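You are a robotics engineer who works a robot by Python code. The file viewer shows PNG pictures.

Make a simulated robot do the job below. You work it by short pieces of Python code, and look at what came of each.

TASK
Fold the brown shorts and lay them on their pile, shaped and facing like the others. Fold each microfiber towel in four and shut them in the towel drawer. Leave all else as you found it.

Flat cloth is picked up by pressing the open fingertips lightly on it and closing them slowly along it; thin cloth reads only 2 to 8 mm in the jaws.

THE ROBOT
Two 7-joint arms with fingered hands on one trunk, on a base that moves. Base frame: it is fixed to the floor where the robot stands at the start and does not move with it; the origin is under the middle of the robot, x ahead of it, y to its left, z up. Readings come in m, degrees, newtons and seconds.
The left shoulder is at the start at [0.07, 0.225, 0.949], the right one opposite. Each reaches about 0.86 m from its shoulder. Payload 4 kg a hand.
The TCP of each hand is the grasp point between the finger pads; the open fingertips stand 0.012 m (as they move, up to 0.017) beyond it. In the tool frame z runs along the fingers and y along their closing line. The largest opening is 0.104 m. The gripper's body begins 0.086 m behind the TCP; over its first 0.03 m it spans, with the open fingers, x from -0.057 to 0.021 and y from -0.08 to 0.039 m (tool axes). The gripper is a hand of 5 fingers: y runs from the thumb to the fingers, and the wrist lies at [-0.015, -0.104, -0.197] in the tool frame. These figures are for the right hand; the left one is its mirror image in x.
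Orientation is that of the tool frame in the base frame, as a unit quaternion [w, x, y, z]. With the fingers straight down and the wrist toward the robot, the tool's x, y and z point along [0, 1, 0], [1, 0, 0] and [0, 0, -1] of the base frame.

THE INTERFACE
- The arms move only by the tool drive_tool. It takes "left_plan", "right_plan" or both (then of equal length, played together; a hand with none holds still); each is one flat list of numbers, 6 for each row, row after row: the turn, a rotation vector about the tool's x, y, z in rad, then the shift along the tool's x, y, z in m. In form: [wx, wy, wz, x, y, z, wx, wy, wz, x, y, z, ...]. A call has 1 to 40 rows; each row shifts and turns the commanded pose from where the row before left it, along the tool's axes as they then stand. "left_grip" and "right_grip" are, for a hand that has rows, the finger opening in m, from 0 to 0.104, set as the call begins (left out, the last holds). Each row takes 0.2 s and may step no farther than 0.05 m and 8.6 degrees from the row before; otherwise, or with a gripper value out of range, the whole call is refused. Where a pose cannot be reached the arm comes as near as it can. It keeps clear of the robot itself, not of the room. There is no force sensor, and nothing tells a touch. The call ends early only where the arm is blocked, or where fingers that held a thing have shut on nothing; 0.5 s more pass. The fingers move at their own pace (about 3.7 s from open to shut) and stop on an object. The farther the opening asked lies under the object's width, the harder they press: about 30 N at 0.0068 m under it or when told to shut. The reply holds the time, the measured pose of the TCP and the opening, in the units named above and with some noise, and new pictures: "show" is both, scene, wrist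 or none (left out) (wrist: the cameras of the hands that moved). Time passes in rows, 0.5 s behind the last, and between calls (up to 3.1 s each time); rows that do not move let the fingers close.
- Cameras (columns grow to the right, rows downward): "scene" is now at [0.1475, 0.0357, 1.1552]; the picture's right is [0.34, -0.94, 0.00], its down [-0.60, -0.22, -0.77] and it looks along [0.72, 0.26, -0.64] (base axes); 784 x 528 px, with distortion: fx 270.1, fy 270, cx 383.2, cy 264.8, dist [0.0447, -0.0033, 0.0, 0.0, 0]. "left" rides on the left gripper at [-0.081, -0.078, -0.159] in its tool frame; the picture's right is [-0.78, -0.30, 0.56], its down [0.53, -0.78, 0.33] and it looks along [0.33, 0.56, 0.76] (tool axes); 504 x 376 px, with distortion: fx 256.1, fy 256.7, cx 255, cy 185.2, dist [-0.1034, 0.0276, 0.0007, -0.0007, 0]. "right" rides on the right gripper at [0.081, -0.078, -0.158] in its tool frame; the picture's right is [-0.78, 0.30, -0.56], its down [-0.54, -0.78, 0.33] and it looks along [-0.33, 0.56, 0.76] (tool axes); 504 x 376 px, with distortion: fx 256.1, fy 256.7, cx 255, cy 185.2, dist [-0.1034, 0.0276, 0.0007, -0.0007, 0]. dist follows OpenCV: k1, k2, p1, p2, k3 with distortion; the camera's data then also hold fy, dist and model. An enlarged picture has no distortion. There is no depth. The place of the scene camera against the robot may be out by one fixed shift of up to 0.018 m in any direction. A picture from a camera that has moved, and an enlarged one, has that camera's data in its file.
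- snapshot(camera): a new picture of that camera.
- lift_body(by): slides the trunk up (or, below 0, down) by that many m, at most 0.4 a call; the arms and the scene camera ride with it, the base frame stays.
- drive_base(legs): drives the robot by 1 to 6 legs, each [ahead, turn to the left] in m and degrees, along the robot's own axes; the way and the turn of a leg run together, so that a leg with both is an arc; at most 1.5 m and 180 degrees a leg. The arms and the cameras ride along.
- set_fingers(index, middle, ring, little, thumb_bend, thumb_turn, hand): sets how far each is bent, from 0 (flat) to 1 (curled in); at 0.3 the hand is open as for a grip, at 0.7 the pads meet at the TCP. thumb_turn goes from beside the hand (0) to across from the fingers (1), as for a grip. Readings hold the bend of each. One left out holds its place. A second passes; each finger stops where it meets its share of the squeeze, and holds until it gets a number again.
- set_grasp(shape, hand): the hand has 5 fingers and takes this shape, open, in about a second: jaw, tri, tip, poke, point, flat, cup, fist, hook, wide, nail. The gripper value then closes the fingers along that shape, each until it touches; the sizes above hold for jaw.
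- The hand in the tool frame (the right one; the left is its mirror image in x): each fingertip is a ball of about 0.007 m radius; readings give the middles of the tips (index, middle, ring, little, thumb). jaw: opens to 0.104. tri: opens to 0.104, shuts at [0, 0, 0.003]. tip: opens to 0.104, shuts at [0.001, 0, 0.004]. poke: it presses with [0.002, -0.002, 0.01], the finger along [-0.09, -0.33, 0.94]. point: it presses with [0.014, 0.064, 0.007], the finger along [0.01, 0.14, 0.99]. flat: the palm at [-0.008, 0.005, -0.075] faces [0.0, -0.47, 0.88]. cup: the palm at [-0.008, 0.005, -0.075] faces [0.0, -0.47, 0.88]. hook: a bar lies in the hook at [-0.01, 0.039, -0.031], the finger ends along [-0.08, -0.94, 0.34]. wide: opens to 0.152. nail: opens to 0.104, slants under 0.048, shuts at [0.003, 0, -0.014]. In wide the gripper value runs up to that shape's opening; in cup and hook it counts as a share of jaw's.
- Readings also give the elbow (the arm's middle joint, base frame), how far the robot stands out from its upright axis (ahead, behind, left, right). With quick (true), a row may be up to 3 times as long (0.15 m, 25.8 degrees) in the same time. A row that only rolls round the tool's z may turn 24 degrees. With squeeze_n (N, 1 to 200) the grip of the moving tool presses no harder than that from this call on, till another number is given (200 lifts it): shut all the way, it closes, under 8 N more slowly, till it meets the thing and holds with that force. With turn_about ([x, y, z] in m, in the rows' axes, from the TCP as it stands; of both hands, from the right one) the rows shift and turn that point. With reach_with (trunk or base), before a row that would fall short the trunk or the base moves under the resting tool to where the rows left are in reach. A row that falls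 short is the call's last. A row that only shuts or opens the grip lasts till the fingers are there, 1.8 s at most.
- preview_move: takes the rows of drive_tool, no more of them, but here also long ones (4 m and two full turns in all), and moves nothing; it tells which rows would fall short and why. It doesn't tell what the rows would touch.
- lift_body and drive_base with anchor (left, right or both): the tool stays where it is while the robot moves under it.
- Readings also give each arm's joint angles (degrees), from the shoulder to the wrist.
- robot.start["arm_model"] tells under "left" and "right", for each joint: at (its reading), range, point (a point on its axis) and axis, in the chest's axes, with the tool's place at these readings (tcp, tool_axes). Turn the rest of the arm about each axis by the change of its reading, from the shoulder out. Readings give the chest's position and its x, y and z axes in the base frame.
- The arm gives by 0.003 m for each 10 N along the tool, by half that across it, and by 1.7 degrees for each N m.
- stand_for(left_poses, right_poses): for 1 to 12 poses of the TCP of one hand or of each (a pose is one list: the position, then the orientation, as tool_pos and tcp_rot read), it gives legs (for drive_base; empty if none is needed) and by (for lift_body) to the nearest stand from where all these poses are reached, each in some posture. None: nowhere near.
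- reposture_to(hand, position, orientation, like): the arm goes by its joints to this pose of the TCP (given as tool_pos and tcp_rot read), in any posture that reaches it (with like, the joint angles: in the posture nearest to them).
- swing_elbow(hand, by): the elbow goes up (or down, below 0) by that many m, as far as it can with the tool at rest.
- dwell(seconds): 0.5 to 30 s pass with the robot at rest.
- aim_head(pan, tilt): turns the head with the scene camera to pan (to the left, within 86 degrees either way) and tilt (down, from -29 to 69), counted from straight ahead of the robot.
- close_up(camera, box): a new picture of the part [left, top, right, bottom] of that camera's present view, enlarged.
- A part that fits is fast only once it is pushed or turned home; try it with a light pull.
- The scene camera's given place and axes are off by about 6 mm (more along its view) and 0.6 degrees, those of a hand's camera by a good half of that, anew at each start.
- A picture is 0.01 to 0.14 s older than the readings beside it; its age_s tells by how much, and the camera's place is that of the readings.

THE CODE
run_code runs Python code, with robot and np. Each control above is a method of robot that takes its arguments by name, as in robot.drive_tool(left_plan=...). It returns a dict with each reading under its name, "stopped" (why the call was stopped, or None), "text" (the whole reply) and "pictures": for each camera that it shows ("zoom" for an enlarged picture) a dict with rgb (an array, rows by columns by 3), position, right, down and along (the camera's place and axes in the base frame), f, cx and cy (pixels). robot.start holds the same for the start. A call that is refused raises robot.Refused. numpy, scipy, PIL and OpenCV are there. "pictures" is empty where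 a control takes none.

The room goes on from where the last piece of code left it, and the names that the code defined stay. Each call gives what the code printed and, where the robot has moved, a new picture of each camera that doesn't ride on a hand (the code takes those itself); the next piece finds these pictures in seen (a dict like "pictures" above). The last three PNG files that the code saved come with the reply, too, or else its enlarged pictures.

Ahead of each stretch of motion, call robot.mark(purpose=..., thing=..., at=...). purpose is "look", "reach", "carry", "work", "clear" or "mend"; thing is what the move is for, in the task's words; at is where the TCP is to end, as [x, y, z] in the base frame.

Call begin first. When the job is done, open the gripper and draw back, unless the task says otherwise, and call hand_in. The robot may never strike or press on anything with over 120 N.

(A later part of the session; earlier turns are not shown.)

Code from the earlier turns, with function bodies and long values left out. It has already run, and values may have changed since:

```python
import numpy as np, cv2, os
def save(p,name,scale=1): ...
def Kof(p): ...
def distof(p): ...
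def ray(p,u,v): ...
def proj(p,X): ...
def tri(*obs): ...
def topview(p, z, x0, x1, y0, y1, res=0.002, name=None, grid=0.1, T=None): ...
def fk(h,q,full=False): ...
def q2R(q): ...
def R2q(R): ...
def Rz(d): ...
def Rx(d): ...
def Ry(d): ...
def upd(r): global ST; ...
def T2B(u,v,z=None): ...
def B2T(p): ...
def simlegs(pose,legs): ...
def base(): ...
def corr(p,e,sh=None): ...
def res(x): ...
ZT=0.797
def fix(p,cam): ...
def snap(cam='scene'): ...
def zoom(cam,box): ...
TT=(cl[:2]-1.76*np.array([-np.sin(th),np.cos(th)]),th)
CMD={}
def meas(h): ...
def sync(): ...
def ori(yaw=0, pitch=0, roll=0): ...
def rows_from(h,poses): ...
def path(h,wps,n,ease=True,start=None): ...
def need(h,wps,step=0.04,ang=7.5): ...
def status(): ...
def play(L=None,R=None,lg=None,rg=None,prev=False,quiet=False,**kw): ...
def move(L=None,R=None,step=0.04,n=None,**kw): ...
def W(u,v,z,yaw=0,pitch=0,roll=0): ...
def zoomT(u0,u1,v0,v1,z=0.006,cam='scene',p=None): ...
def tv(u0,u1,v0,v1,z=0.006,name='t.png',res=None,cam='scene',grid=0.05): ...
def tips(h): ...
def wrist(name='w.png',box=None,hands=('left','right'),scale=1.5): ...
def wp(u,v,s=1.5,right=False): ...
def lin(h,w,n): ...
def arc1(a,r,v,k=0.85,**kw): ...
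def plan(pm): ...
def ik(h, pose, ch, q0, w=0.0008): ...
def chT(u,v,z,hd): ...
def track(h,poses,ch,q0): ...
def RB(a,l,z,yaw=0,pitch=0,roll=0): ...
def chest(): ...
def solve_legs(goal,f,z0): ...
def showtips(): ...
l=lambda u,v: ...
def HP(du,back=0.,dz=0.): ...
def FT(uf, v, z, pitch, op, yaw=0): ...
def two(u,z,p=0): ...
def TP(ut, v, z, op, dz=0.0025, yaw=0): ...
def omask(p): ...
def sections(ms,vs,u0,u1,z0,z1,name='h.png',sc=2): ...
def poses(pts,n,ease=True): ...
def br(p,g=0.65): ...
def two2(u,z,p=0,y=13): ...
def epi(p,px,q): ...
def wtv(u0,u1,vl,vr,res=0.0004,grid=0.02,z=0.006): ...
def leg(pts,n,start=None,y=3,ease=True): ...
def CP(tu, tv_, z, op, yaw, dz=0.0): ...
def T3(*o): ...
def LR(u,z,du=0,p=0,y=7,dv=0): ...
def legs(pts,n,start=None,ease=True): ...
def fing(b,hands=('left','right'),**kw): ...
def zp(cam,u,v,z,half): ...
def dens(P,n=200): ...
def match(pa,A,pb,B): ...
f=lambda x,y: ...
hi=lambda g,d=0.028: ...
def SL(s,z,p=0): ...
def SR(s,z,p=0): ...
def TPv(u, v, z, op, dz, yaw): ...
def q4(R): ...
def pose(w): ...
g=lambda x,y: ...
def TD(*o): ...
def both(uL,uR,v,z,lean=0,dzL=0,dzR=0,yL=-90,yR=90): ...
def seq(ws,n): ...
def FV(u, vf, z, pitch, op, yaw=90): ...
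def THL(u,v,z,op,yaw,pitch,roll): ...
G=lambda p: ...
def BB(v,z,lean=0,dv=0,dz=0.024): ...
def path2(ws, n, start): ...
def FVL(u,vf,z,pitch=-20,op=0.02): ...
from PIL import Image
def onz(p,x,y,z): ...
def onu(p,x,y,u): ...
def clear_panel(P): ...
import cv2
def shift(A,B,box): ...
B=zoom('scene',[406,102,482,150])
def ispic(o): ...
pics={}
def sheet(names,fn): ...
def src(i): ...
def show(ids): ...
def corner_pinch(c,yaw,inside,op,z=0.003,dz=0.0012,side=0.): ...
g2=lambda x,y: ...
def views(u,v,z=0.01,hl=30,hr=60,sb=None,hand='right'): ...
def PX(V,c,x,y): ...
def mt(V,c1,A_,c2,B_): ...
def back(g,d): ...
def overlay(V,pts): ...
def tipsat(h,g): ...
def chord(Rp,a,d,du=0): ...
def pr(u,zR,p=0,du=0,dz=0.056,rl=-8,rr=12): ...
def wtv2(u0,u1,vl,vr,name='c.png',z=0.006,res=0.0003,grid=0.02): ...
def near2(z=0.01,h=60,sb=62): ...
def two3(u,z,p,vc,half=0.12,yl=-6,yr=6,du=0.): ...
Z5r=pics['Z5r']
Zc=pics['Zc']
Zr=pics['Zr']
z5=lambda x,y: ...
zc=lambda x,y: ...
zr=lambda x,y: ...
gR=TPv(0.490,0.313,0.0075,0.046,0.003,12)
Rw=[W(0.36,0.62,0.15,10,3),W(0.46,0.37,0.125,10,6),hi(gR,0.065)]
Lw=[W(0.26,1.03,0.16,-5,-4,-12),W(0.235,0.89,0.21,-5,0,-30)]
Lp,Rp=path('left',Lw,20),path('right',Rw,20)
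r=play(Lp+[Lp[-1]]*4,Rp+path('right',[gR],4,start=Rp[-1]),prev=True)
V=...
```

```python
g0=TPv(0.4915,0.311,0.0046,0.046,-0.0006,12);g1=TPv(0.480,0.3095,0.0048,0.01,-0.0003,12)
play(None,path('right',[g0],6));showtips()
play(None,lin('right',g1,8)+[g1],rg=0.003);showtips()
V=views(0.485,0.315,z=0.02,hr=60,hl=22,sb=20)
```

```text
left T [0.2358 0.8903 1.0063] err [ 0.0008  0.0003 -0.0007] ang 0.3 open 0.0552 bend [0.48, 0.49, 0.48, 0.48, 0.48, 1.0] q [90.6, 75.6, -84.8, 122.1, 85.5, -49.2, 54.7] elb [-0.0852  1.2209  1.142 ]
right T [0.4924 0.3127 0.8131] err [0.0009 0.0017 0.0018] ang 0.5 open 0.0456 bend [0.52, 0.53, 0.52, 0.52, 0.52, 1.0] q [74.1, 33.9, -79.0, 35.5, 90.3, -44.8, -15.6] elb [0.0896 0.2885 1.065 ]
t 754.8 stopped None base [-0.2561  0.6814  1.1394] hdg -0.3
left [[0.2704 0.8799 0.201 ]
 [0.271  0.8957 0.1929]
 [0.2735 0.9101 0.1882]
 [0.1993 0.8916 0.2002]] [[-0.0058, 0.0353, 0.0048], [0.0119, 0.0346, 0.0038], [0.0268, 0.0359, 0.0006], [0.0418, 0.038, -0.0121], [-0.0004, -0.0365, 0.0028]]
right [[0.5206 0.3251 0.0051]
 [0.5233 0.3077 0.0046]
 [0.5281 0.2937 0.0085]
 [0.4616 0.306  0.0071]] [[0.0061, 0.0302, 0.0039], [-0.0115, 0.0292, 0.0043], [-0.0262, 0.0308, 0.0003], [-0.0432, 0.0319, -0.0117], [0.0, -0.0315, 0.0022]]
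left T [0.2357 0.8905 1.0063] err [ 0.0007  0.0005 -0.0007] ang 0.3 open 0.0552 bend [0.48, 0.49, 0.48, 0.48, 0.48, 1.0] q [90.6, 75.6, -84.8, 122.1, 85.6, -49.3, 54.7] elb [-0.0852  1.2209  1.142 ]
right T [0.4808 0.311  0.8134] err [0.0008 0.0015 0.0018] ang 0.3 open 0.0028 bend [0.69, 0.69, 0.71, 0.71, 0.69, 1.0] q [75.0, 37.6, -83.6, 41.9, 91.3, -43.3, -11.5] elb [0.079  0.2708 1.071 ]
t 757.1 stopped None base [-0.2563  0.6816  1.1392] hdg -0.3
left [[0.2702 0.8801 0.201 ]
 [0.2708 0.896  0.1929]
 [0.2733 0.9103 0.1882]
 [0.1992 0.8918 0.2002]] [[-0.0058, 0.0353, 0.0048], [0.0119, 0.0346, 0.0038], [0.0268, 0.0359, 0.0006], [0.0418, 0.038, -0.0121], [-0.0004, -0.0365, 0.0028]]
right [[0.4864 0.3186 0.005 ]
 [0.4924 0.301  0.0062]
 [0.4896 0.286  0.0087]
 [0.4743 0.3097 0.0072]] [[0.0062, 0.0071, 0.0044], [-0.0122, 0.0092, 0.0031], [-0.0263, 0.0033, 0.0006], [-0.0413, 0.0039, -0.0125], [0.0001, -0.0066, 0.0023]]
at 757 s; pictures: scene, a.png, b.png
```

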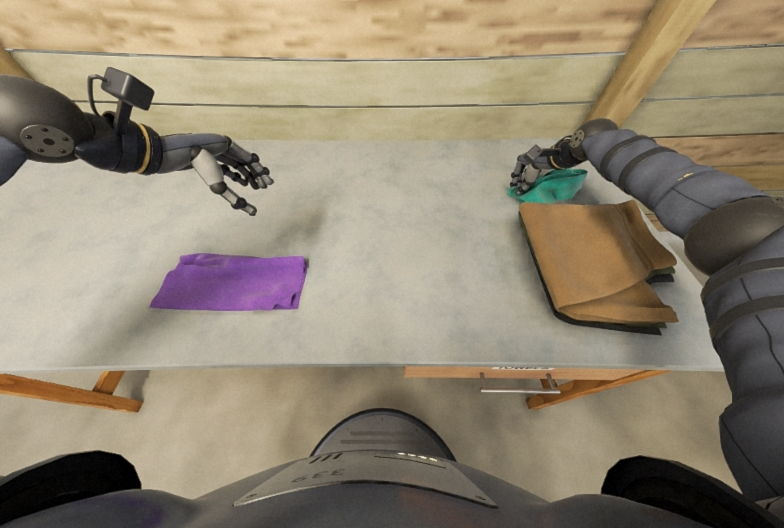

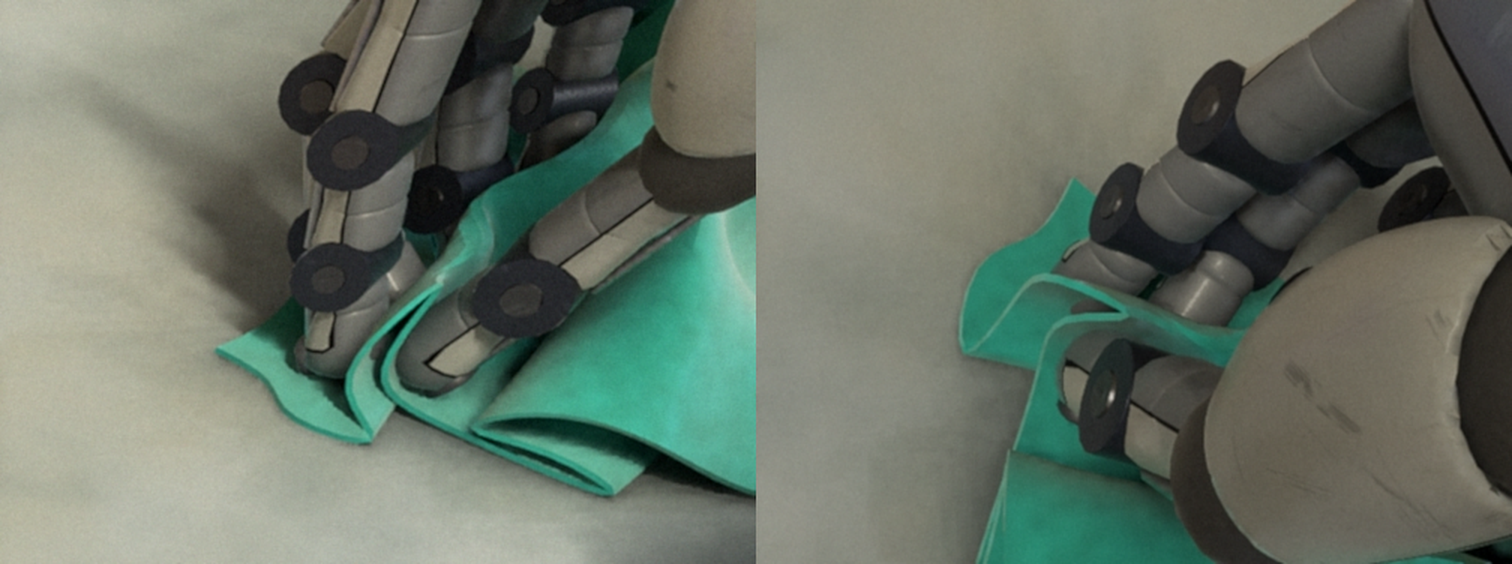

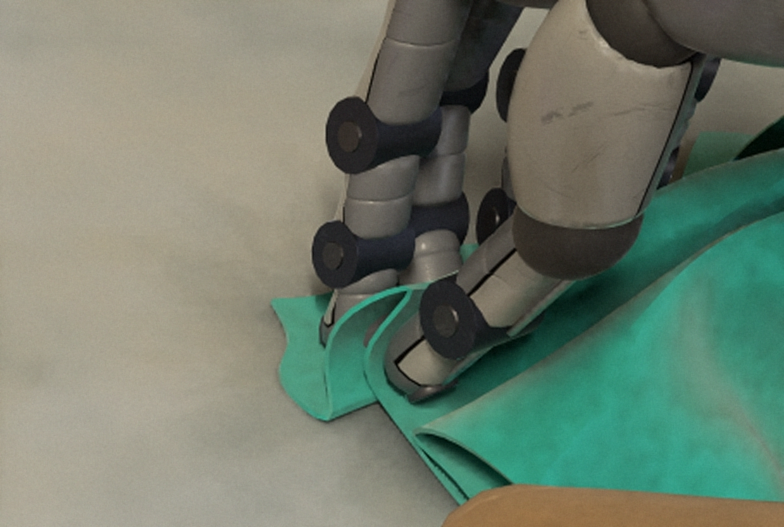

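```python
Rw=[W(0.484,0.325,0.09,12,3),W(0.485,0.42,0.25,10,10),W(0.43,0.55,0.365,6,14,5),W(0.37,0.60,0.385,3,14,10)]
P=path('right',Rw,24)
r=play(None,P,prev=True)
if 'every row is in reach' in r['text']:
    robot.mark(purpose='work',thing='teal microfiber towel',at=[float(x) for x in P[-1][0]])
    play(None,P);showtips()
    V=views(0.37,0.60,z=0.19,hr=150,hl=130,sb=92)
```

```text
every row is in reach
right fingertips at the last pose, as now bent (base frame): [[0.945, 0.612, 1.18], [0.951, 0.595, 1.179], [0.948, 0.578, 1.177], [0.951, 0.561, 1.187], [0.932, 0.602, 1.178]]
left T [0.2359 0.8903 1.0062] err [ 0.0009  0.0003 -0.0008] ang 0.3 open 0.0552 bend [0.48, 0.49, 0.48, 0.48, 0.48, 1.0] q [90.6, 75.6, -84.8, 122.1, 85.6, -49.3, 54.6] elb [-0.0852  1.2209  1.142 ]
right T [0.3699 0.6014 1.1819] err [-0.0001  0.0014 -0.0001] ang 0.1 open 0.0006 bend [0.7, 0.69, 0.71, 0.71, 0.7, 1.0] q [110.1, 33.8, -81.3, 93.8, 69.2, -74.0, 62.8] elb [0.0806 0.2888 1.24  ]
t 762.5 stopped None base [-0.256   0.6814  1.1392] hdg -0.3
left [[0.2705 0.8799 0.2009]
 [0.2711 0.8957 0.1928]
 [0.2736 0.9101 0.1881]
 [0.1994 0.8916 0.2001]] [[-0.0058, 0.0353, 0.0048], [0.0119, 0.0346, 0.0038], [0.0268, 0.0359, 0.0006], [0.0418, 0.038, -0.0121], [-0.0004, -0.0365, 0.0028]]
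right [[0.3758 0.6081 0.3762]
 [0.3796 0.5911 0.3751]
 [0.3734 0.5756 0.3723]
 [0.361  0.6    0.3727]] [[0.0058, 0.0056, 0.0042], [-0.0115, 0.0082, 0.003], [-0.0266, 0.0008, 0.0013], [-0.0428, 0.0032, -0.0125], [-0.0014, -0.01, 0.0027]]
at 765 s; pictures: scene, a.png, b.png
```

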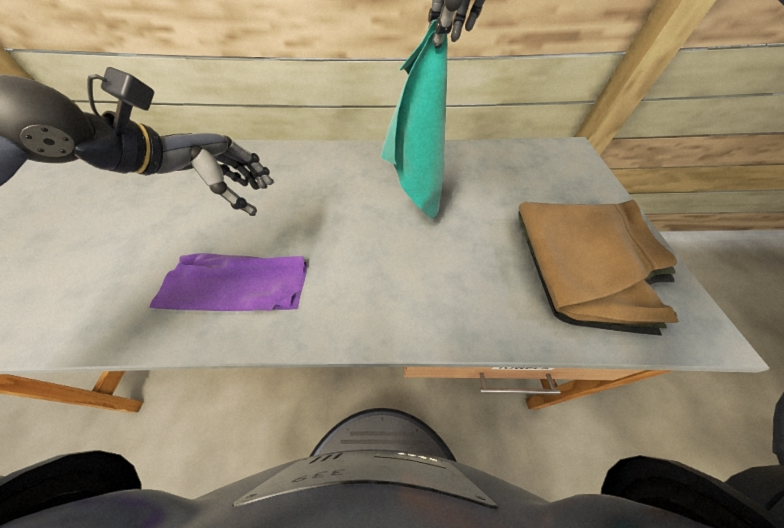

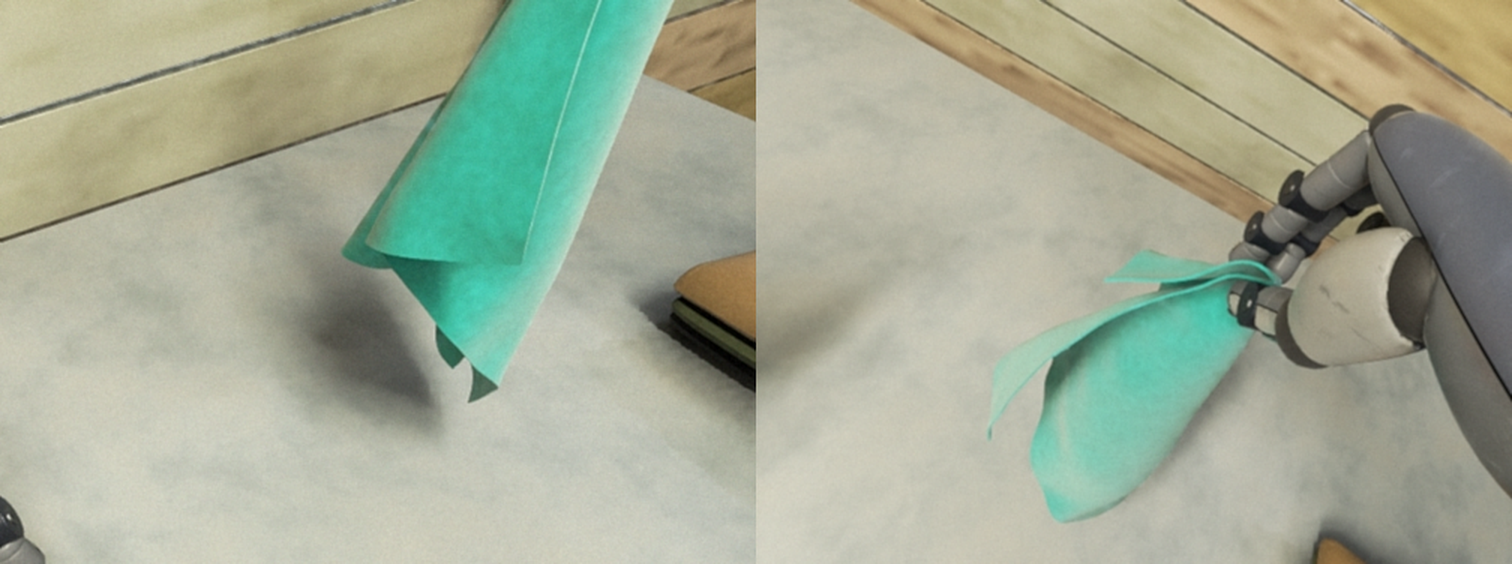

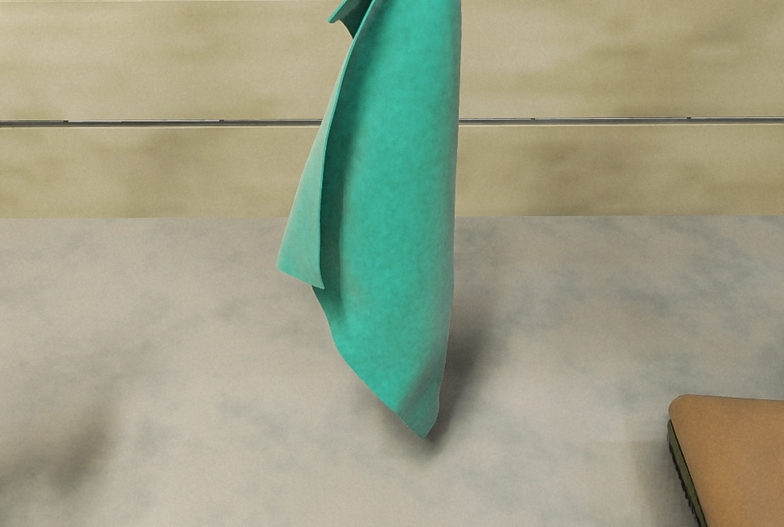

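```python
print('Cp',T3(PX(V,'L',521,264),PX(V,'R',989,440),PX(V,'S',323,289)))
print('fold bottom',T3(PX(V,'L',366,245),PX(V,'S',278,267)))
print('bottom',T3(PX(V,'L',497,388),PX(V,'S',425,438),PX(V,'R',1062,521)))
mt(V,'L',[(527,230),(540,175),(560,105),(585,35)],'R',[(989,440),(991,425),(1005,400),(1040,370),(1065,343),(1110,320),(1170,292)])
mt(V,'L',[(480,263),(440,262),(400,257)],'S',[(323,289),(300,279),(278,267)])
S2=zoom('scene',[380,0,490,75]);Image.fromarray(S2['rgb']).save('c.png')
```

```text
Cp (array([0.3114, 0.658 , 0.2113]), array([0.0036, 0.0081, 0.0054]))
fold bottom (array([0.3587, 0.6826, 0.1966]), array([0.0042, 0.0042]))
bottom (array([0.3168, 0.5807, 0.0859]), array([0.0164, 0.0173, 0.0135]))
[[0.311  0.6631 0.2289 0.0016]
 [0.3135 0.6654 0.2478 0.0001]
 [0.3191 0.6654 0.268  0.0001]
 [0.3251 0.6618 0.2849 0.0001]]
[[0.3125 0.6743 0.2174 0.    ]
 [0.3248 0.6797 0.2124 0.    ]
 [0.3405 0.6829 0.2052 0.0011]]
at 767 s; pictures: c.png
```

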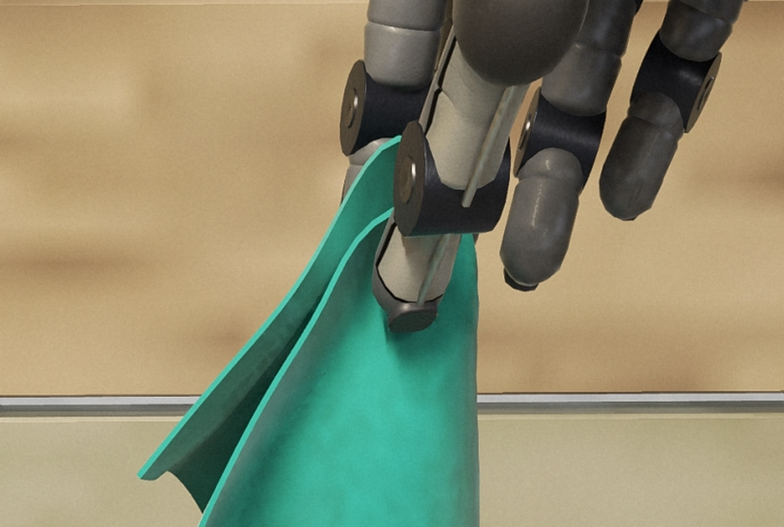

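```python
V=views(0.33,0.655,z=0.20,hr=70,hl=55,sb=36)
print([V[c].get('age_s') for c in V])
```

```text
[0.033, 0.035, 0.02]
at 767 s; pictures: a.png, b.png
```

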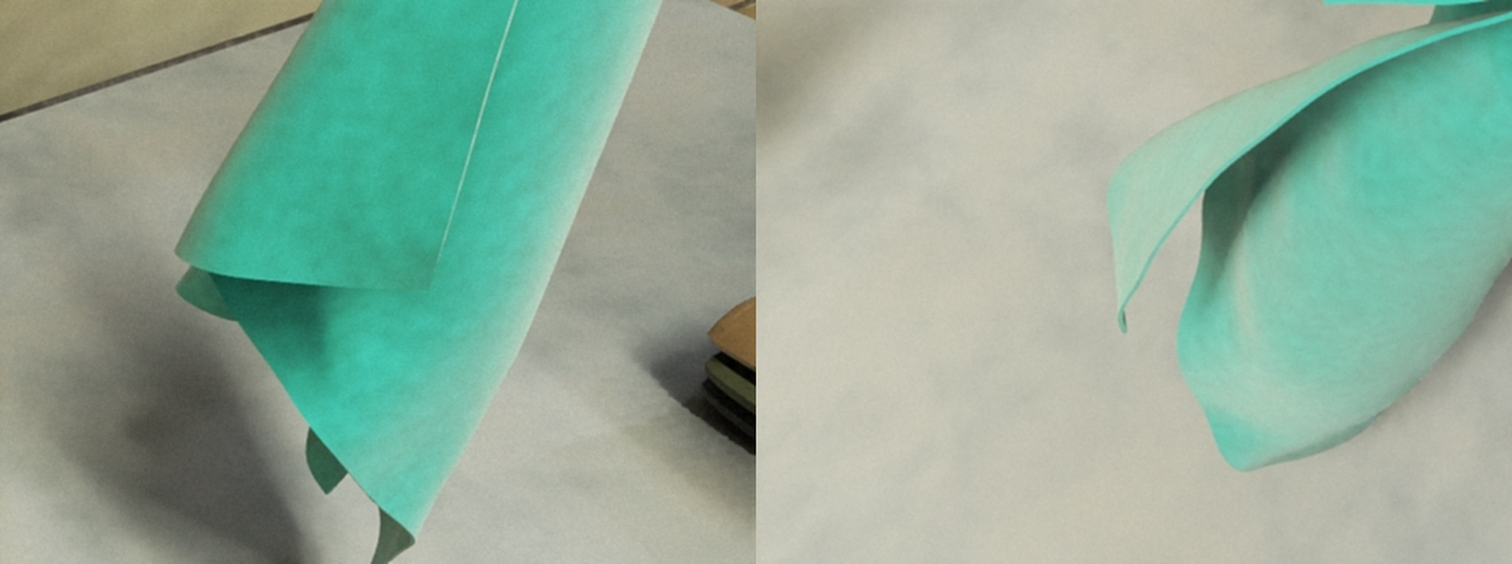

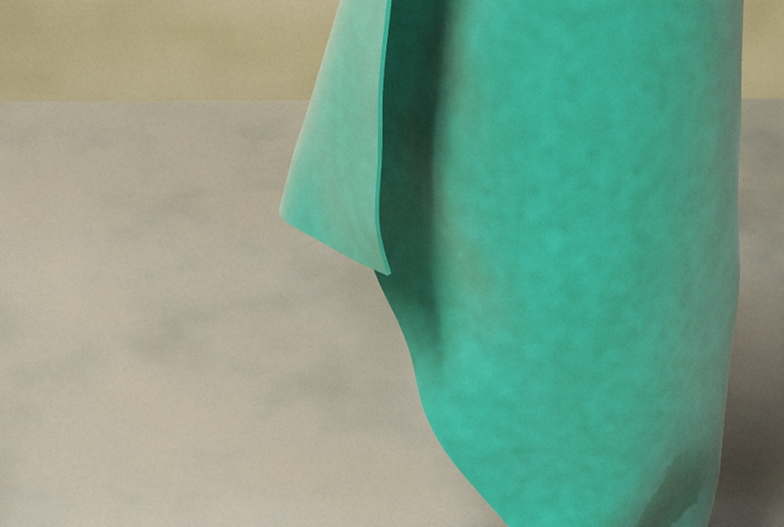

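```python
print('Cp',T3(PX(V,'L',431,290),PX(V,'R',1125,332),PX(V,'S',388,274)))
print('fold bottom',T3(PX(V,'L',175,250),PX(V,'S',280,215),PX(V,'R',1109,190)))
mt(V,'L',[(440,250),(460,170),(485,80),(515,5)],'R',[(1125,332),(1122,305),(1145,268),(1205,190),(1280,125),(1350,78),(1450,30)])
mt(V,'L',[(370,288),(300,283),(240,277),(195,267)],'S',[(388,274),(340,250),(300,230),(280,215)])
print('body edge');mt(V,'L',[(240,320),(280,375),(320,432),(370,495)],'S',[(375,270),(412,355),(425,420),(460,475),(505,525)])
```

```text
Cp (array([0.3149, 0.6559, 0.2094]), array([0.0018, 0.0012, 0.0025]))
fold bottom (array([0.3544, 0.6856, 0.2016]), array([0.009 , 0.0031, 0.0066]))
[[0.3163 0.6575 0.2211 0.0001]
 [0.32   0.6591 0.2382 0.0001]
 [0.3254 0.658  0.2543 0.    ]
 [0.3278 0.6569 0.2672 0.0001]]
[[0.3126 0.6797 0.2211 0.    ]
 [0.326  0.6848 0.2162 0.    ]
 [0.3417 0.6853 0.2076 0.0011]
 [0.3554 0.6853 0.2005 0.0028]]
body edge
[[0.3584 0.659  0.1772 0.0001]
 [0.3453 0.6505 0.1645 0.0001]
 [0.329  0.6457 0.1544 0.0001]
 [0.3155 0.6298 0.1349 0.    ]]
at 767 s; pictures: none, as the robot has not moved
```

```python
Rt=W(0.335,0.575,0.385,-62,10,14)
Lt=W(0.285,0.745,0.265,42,0,-55)
n=max(need('right',[Rt]),need('left',[Lt]),16);print(n)
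Lp,Rp=path('left',[Lt],n),path('right',[Rt],n)
gL=W(0.37,0.645,0.228,48,0,-58)
r=play(Lp+path('left',[gL],6,start=Lt),Rp+[Rt]*6,prev=True)
if 'every row is in reach' in r['text']:
    robot.mark(purpose='reach',thing='teal microfiber towel',at=[float(x) for x in gL[0]])
    play(Lp,Rp,lg=0.040);showtips()
```

```text
16
every row is in reach
left fingertips at the last pose, as now bent (base frame): [[0.96, 0.672, 1.028], [0.952, 0.677, 1.013], [0.943, 0.684, 1.001], [0.929, 0.696, 0.996], [0.917, 0.615, 1.023]]
right fingertips at the last pose, as now bent (base frame): [[0.917, 0.573, 1.181], [0.906, 0.559, 1.178], [0.889, 0.556, 1.175], [0.874, 0.544, 1.184], [0.903, 0.58, 1.177]]
left T [0.2864 0.7453 1.0619] err [ 0.0014  0.0003 -0.0001] ang 0.2 open 0.04 bend [0.54, 0.55, 0.54, 0.54, 0.55, 1.0] q [87.3, 41.4, -82.0, 131.4, 30.2, -88.2, 149.3] elb [0.0745 1.109  1.1289]
right T [0.3348 0.5763 1.1818] err [-0.0002  0.0013 -0.0002] ang 0.3 open 0.0006 bend [0.7, 0.69, 0.71, 0.71, 0.7, 1.0] q [127.7, 14.8, -104.1, 84.8, 79.7, -107.3, 123.1] elb [0.0731 0.3909 1.333 ]
t 771.2 stopped None base [-0.2557  0.6811  1.1387] hdg -0.3
left [[0.3109 0.7581 0.2605]
 [0.3043 0.7656 0.2466]
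 [0.2976 0.7745 0.2351]
 [0.2671 0.7247 0.2566]] [[-0.006, 0.0268, 0.0042], [0.0111, 0.0269, 0.004], [0.0269, 0.0279, 0.0015], [0.042, 0.0298, -0.0122], [-0.0003, -0.0281, 0.0026]]
right [[0.3435 0.5742 0.3761]
 [0.3299 0.5634 0.3736]
 [0.3133 0.5624 0.3704]
 [0.3297 0.5842 0.3732]] [[0.0058, 0.0056, 0.0042], [-0.0115, 0.0082, 0.003], [-0.0266, 0.0008, 0.0013], [-0.0428, 0.0032, -0.0125], [-0.0014, -0.01, 0.0027]]
at 771 s; pictures: scene
```

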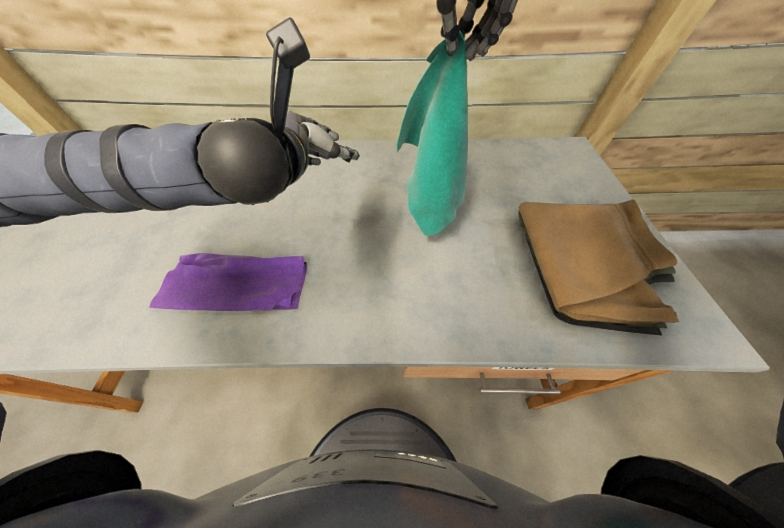

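```python
V=views(0.36,0.65,z=0.22,hr=85,hl=75,sb=45)
```

```text
at 772 s; pictures: a.png, b.png
```

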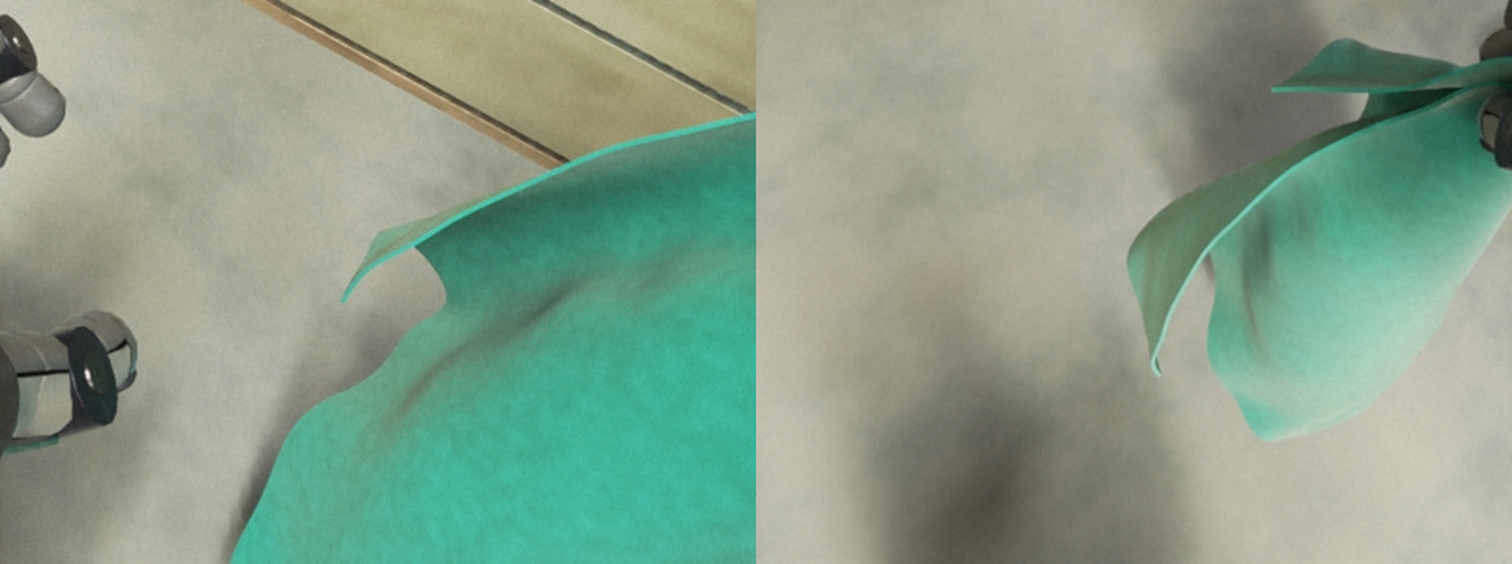

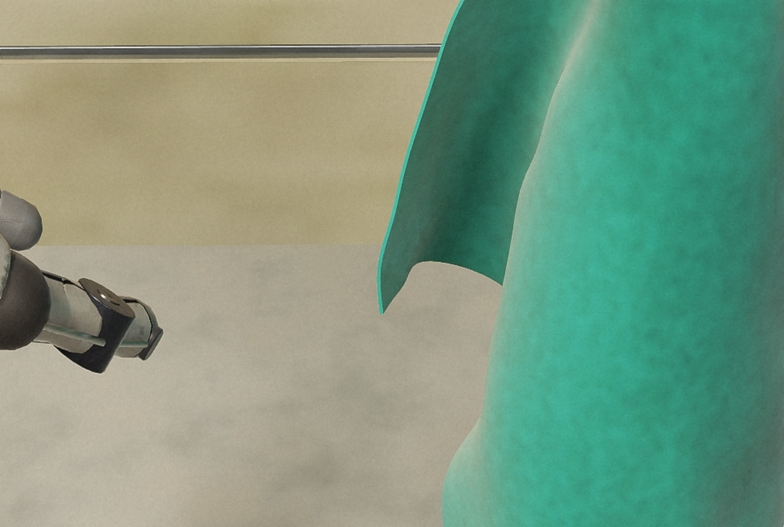

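```python
print('Cp',T3(PX(V,'L',344,302),PX(V,'R',1159,375),PX(V,'S',383,313)))
mt(V,'L',[(365,270),(420,240),(480,208),(570,165)],'R',[(1159,375),(1155,355),(1175,305),(1210,250),(1280,178),(1350,130),(1460,92)])
print('fold',T3(PX(V,'L',382,232),PX(V,'R',1128,262),PX(V,'S',418,263)))
V1=V
V=views(0.36,0.65,z=0.22,hr=85,hl=75,sb=45)
print([np.abs(V[c]['rgb'].astype(int)-V1[c]['rgb']).mean().round(1) for c in V])
```

```text
Cp (array([0.3519, 0.6515, 0.2104]), array([0.0029, 0.0009, 0.0024]))
[[0.3581 0.6501 0.2231 0.0001]
 [0.3613 0.6451 0.242  0.    ]
 [0.3623 0.6414 0.2625 0.    ]
 [0.363  0.6357 0.2884 0.0001]]
fold (array([0.3926, 0.6389, 0.2038]), array([0.0028, 0.001 , 0.0022]))
[np.float64(3.8), np.float64(2.1), np.float64(2.0)]
at 772 s; pictures: a.png, b.png
```

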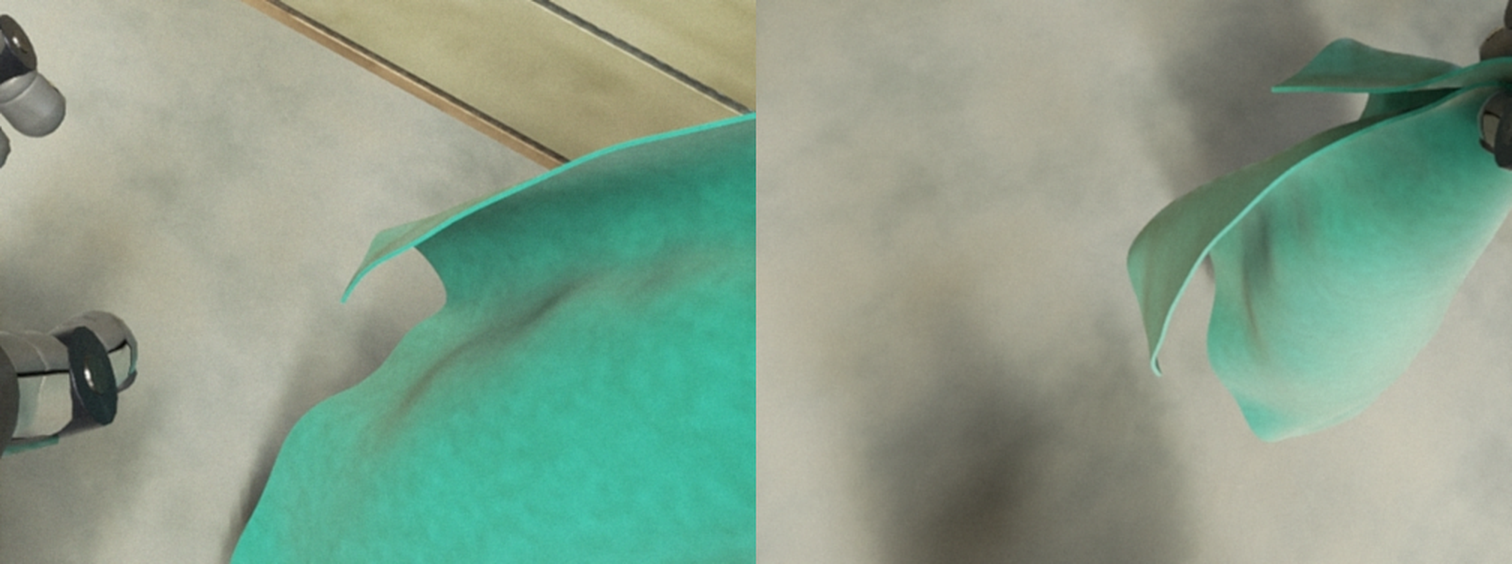

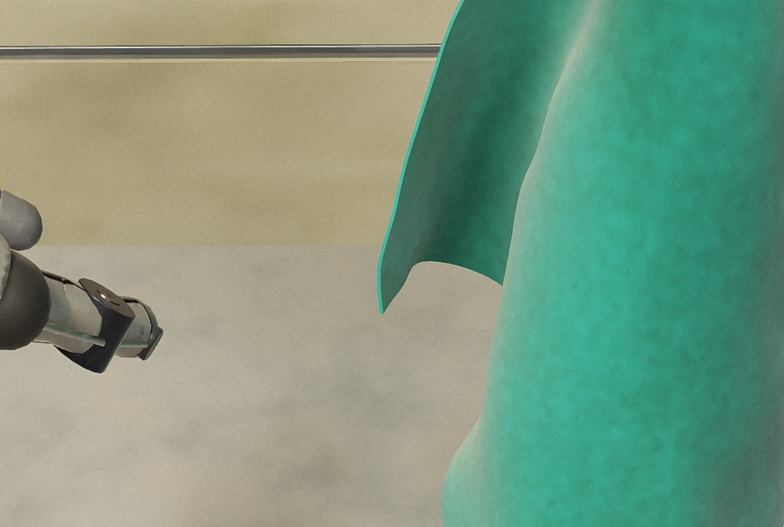

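```python
gL=W(0.376,0.6445,0.230,52,0,-56)
P=path('left',[back(gL,0.05),gL],9)
r=play(P,None,prev=True)
if 'every row is in reach' in r['text']:
    play(P,None,lg=0.036);showtips()
    V=views(0.37,0.645,z=0.225,hr=70,hl=65,sb=32)
```

```text
every row is in reach
left fingertips at the last pose, as now bent (base frame): [[0.96, 0.667, 1.03], [0.952, 0.672, 1.016], [0.942, 0.678, 1.004], [0.927, 0.69, 0.999], [0.929, 0.622, 1.025]]
left T [0.3773 0.6448 1.0267] err [ 0.0013  0.0003 -0.0003] ang 0.2 open 0.0353 bend [0.57, 0.56, 0.56, 0.56, 0.57, 1.0] q [85.5, 15.6, -87.5, 101.9, 22.3, -91.4, 156.2] elb [0.1361 0.9759 1.114 ]
right T [0.3347 0.5762 1.1822] err [-0.0003  0.0012  0.0002] ang 0.3 open 0.0006 bend [0.7, 0.69, 0.71, 0.71, 0.7, 1.0] q [127.8, 14.8, -104.1, 84.8, 79.7, -107.4, 123.1] elb [0.0731 0.3909 1.333 ]
t 773.8 stopped None base [-0.2557  0.6809  1.1385] hdg -0.3
left [[0.3984 0.6606 0.2251]
 [0.3905 0.6665 0.2115]
 [0.382  0.6734 0.1992]
 [0.363  0.6232 0.2212]] [[-0.0058, 0.0255, 0.0045], [0.011, 0.0252, 0.0039], [0.0273, 0.0254, 0.0016], [0.0418, 0.0266, -0.0118], [0.0001, -0.0258, 0.0024]]
right [[0.3433 0.5741 0.3765]
 [0.3298 0.5632 0.374 ]
 [0.3132 0.5622 0.3708]
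 [0.3296 0.584  0.3736]] [[0.0058, 0.0056, 0.0042], [-0.0115, 0.0082, 0.003], [-0.0266, 0.0008, 0.0013], [-0.0428, 0.0032, -0.0125], [-0.0014, -0.01, 0.0027]]
at 774 s; pictures: scene, a.png, b.png
```

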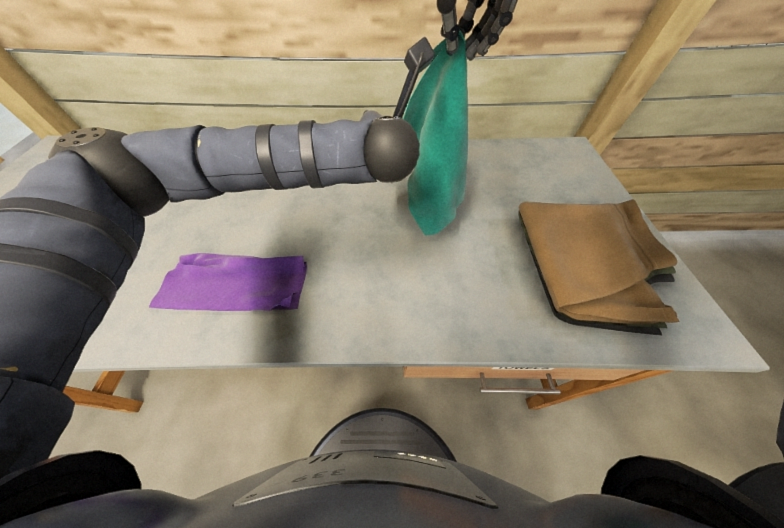

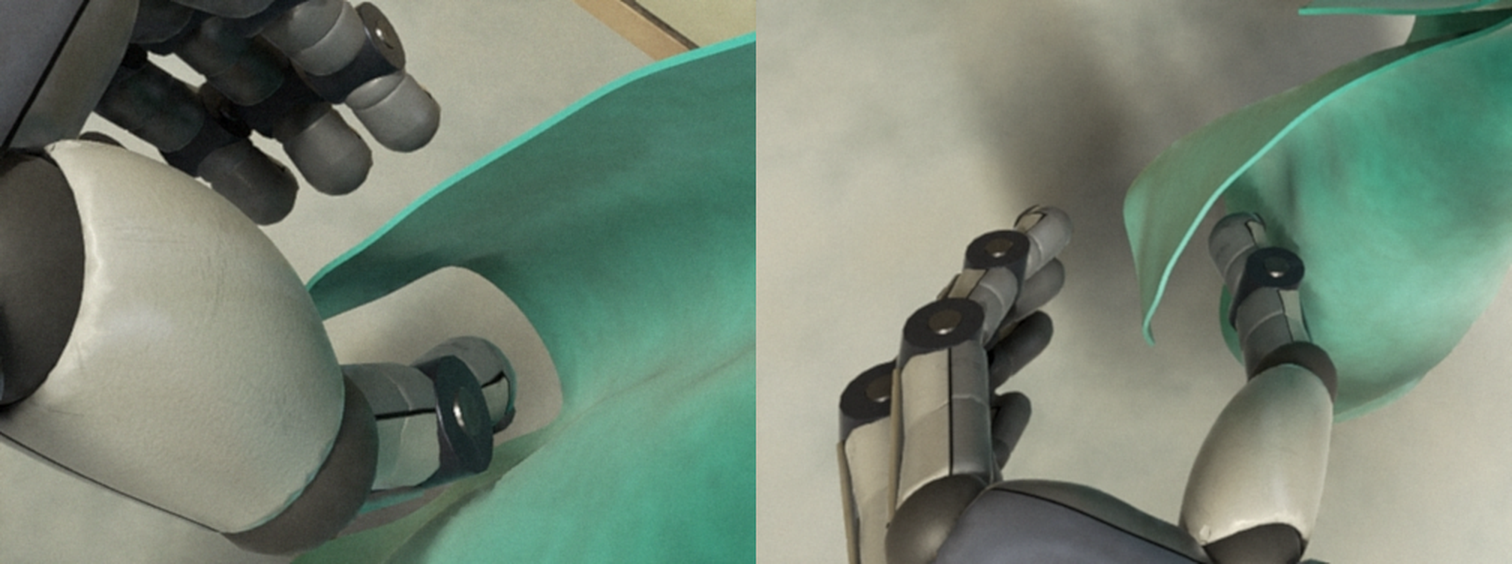

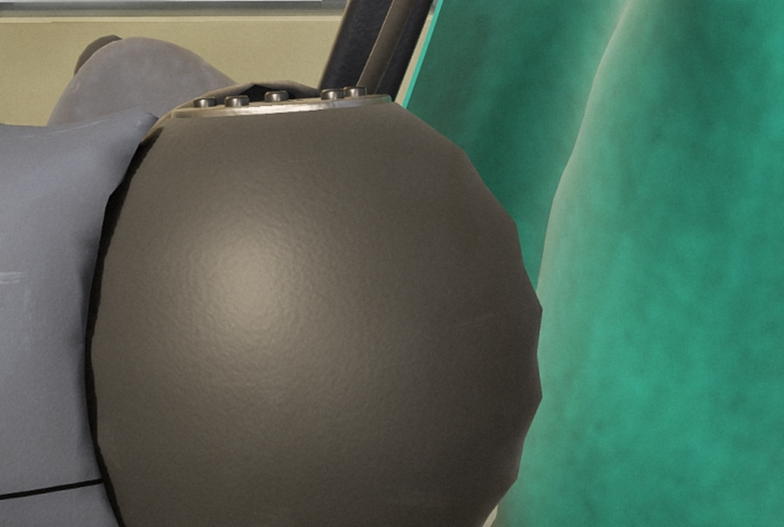

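```python
g1=hi(gL,0.002)
play([g1]*7,None,lg=0.002);showtips()
V=views(0.37,0.645,z=0.225,hr=60,hl=55,sb=32)
R1=(0.30,0.58,0.36);R2=(0.26,0.59,0.335);R3=(0.215,0.60,0.315)
ws=[(W(*chord(R1,45,0.172,0.032),34,0,-45),W(*R1,-62,10,15)),(W(*chord(R2,68,0.175,0.015),14,0,-35),W(*R2,-62,8,17)),(W(*chord(R3,90,0.177),-5,0,-25),W(*R3,-62,5,20))]
Lp,Rp=path2(ws,18,(CMD['left'],CMD['right']))
r=play(Lp,Rp,prev=True)
def maxstep(h,P):
    r=np.array(rows_from(h,P)).reshape(-1,6);return np.degrees(np.linalg.norm(r[:,:3],axis=1).max()).round(1),np.linalg.norm(r[:,3:],axis=1).max().round(3)
print(maxstep('left',Lp),maxstep('right',Rp))
```

```text
left T [0.3781 0.6453 1.0284] err [ 0.0021  0.0008 -0.0006] ang 0.2 open 0.0 bend [0.66, 0.7, 0.72, 0.72, 0.7, 1.0] q [85.6, 15.6, -87.3, 101.9, 22.4, -91.4, 156.0] elb [0.1361 0.9759 1.1149]
right T [0.3347 0.5763 1.182 ] err [-0.0003  0.0013  0.    ] ang 0.3 open 0.0006 bend [0.7, 0.69, 0.71, 0.71, 0.7, 1.0] q [127.7, 14.8, -104.1, 84.8, 79.7, -107.3, 123.1] elb [0.0731 0.3909 1.333 ]
t 775.7 stopped None base [-0.2557  0.6811  1.1385] hdg -0.3
left [[0.3881 0.6462 0.2262]
 [0.379  0.6489 0.2107]
 [0.3663 0.6532 0.2017]
 [0.3762 0.6357 0.222 ]] [[-0.0056, 0.0069, 0.0051], [0.0122, 0.0034, 0.0064], [0.0267, -0.001, 0.0009], [0.0428, 0.0023, -0.0122], [-0.0005, -0.0087, 0.005]]
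right [[0.3434 0.5742 0.3763]
 [0.3298 0.5633 0.3738]
 [0.3132 0.5623 0.3706]
 [0.3296 0.5841 0.3734]] [[0.0058, 0.0056, 0.0042], [-0.0115, 0.0082, 0.003], [-0.0266, 0.0008, 0.0013], [-0.0428, 0.0032, -0.0125], [-0.0014, -0.01, 0.0027]]
every row is in reach
left fingertips at the last pose, as now bent (base frame): [[0.777, 0.746, 1.108], [0.756, 0.763, 1.106], [0.76, 0.779, 1.099], [0.762, 0.798, 1.104], [0.766, 0.751, 1.112]]
right fingertips at the last pose, as now bent (base frame): [[0.795, 0.58, 1.111], [0.784, 0.567, 1.107], [0.767, 0.564, 1.102], [0.752, 0.551, 1.109], [0.78, 0.588, 1.108]]
(np.float64(5.3), np.float64(0.02)) (np.float64(0.9), np.float64(0.011))
at 778 s; pictures: scene, a.png, b.png
```

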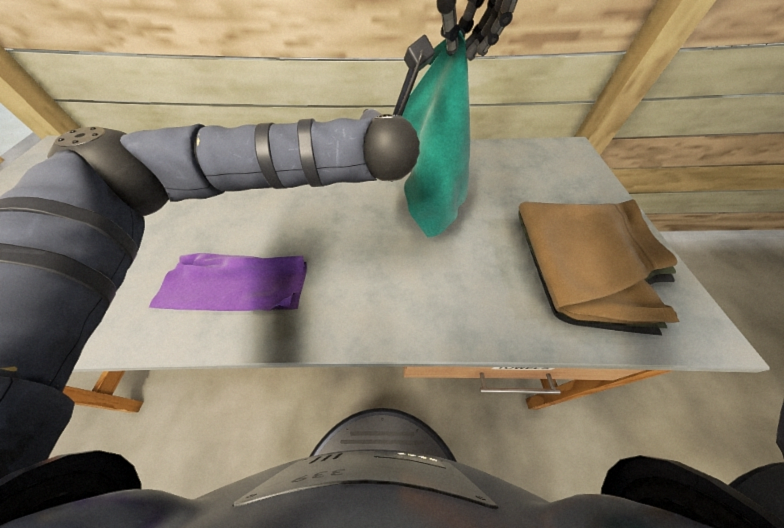

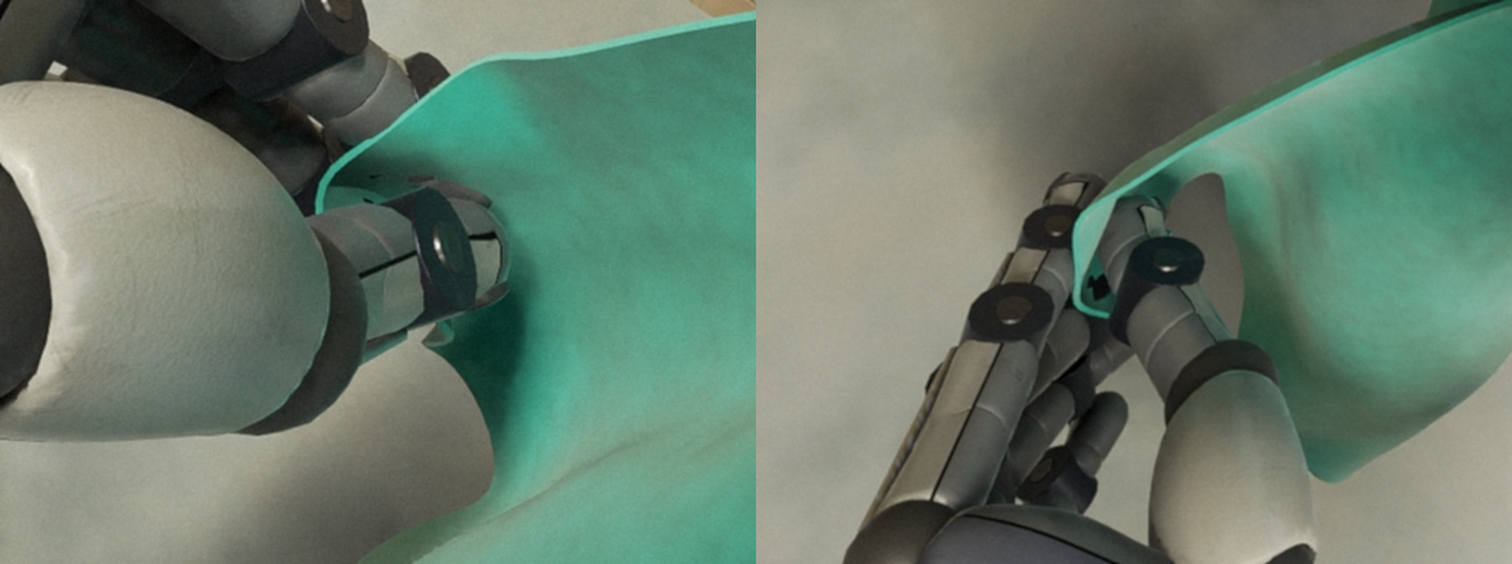

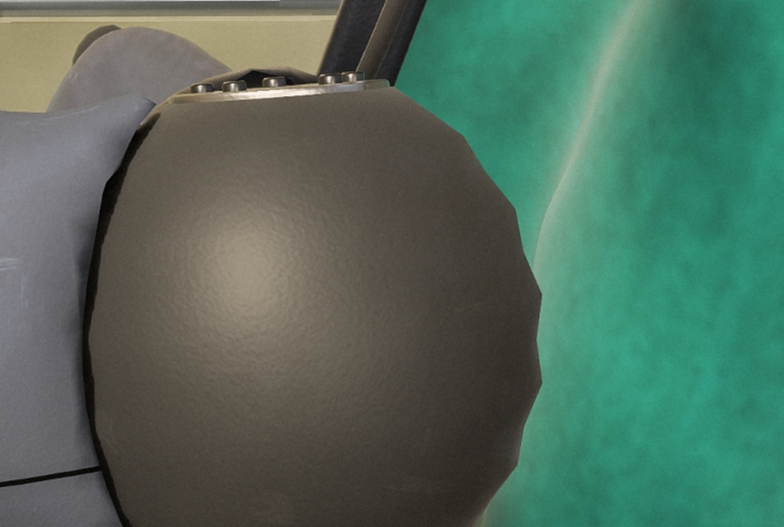

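```python
def handgap(Lp,Rp):
    pts=np.array([[0,0,-0.01,0.02],[-0.02,0.01,-0.05,0.04],[-0.017,-0.03,-0.10,0.05],[-0.015,-0.07,-0.15,0.04],[-0.015,-0.104,-0.197,0.048],[0.081,-0.078,-0.17,0.028],[0.04,-0.085,-0.18,0.015]])
    out=[]
    for a,b in zip(Lp,Rp):
        A=a[0]+(pts[:,:3]*[-1,1,1])@a[1].T;B=b[0]+pts[:,:3]@b[1].T
        out.append((np.linalg.norm(A[:,None]-B[None],axis=2)-pts[:,3][:,None]-pts[:,3][None]).min())
    return np.round(out,3)
gp=handgap(Lp,Rp);print(gp)
if gp.min()>0.012:
    robot.mark(purpose='work',thing='teal microfiber towel',at=[float(x) for x in Rp[-1][0]])
    play(Lp,Rp);showtips()
    V=views(0.215,0.66,z=0.17,hr=150,hl=150,sb=110)
```

```text
[0.015 0.016 0.017 0.02  0.024 0.031 0.037 0.041 0.045 0.044 0.042 0.041
 0.042 0.043 0.044 0.045 0.047 0.048]
left T [0.2166 0.7774 1.1107] err [ 0.0016  0.0004 -0.0013] ang 0.2 open 0.0 bend [0.59, 0.74, 0.72, 0.72, 0.7, 1.0] q [103.9, 53.9, -76.8, 123.1, 83.8, -71.1, 77.5] elb [0.0164 1.1618 1.194 ]
right T [0.2143 0.6015 1.1127] err [-0.0007  0.0015  0.0007] ang 0.2 open 0.0006 bend [0.7, 0.69, 0.71, 0.71, 0.7, 1.0] q [137.4, 17.6, -109.4, 115.8, 93.7, -98.4, 154.6] elb [0.0363 0.374  1.37  ]
t 782.1 stopped None base [-0.2558  0.6812  1.1391] hdg -0.3
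left [[0.2306 0.7657 0.303 ]
 [0.2116 0.7863 0.3015]
 [0.2176 0.8012 0.2946]
 [0.2193 0.7735 0.3076]] [[-0.0079, 0.0149, 0.0077], [0.0099, -0.0058, 0.0012], [0.0267, -0.001, 0.0009], [0.042, 0.0018, -0.012], [-0.0036, 0.003, 0.0007]]
right [[0.2231 0.5997 0.3072]
 [0.2098 0.5892 0.3027]
 [0.1935 0.5884 0.2985]
 [0.2094 0.6099 0.3048]] [[0.0058, 0.0056, 0.0042], [-0.0115, 0.0082, 0.003], [-0.0266, 0.0008, 0.0013], [-0.0428, 0.0032, -0.0125], [-0.0014, -0.01, 0.0027]]
at 784 s; pictures: scene, a.png, b.png
```

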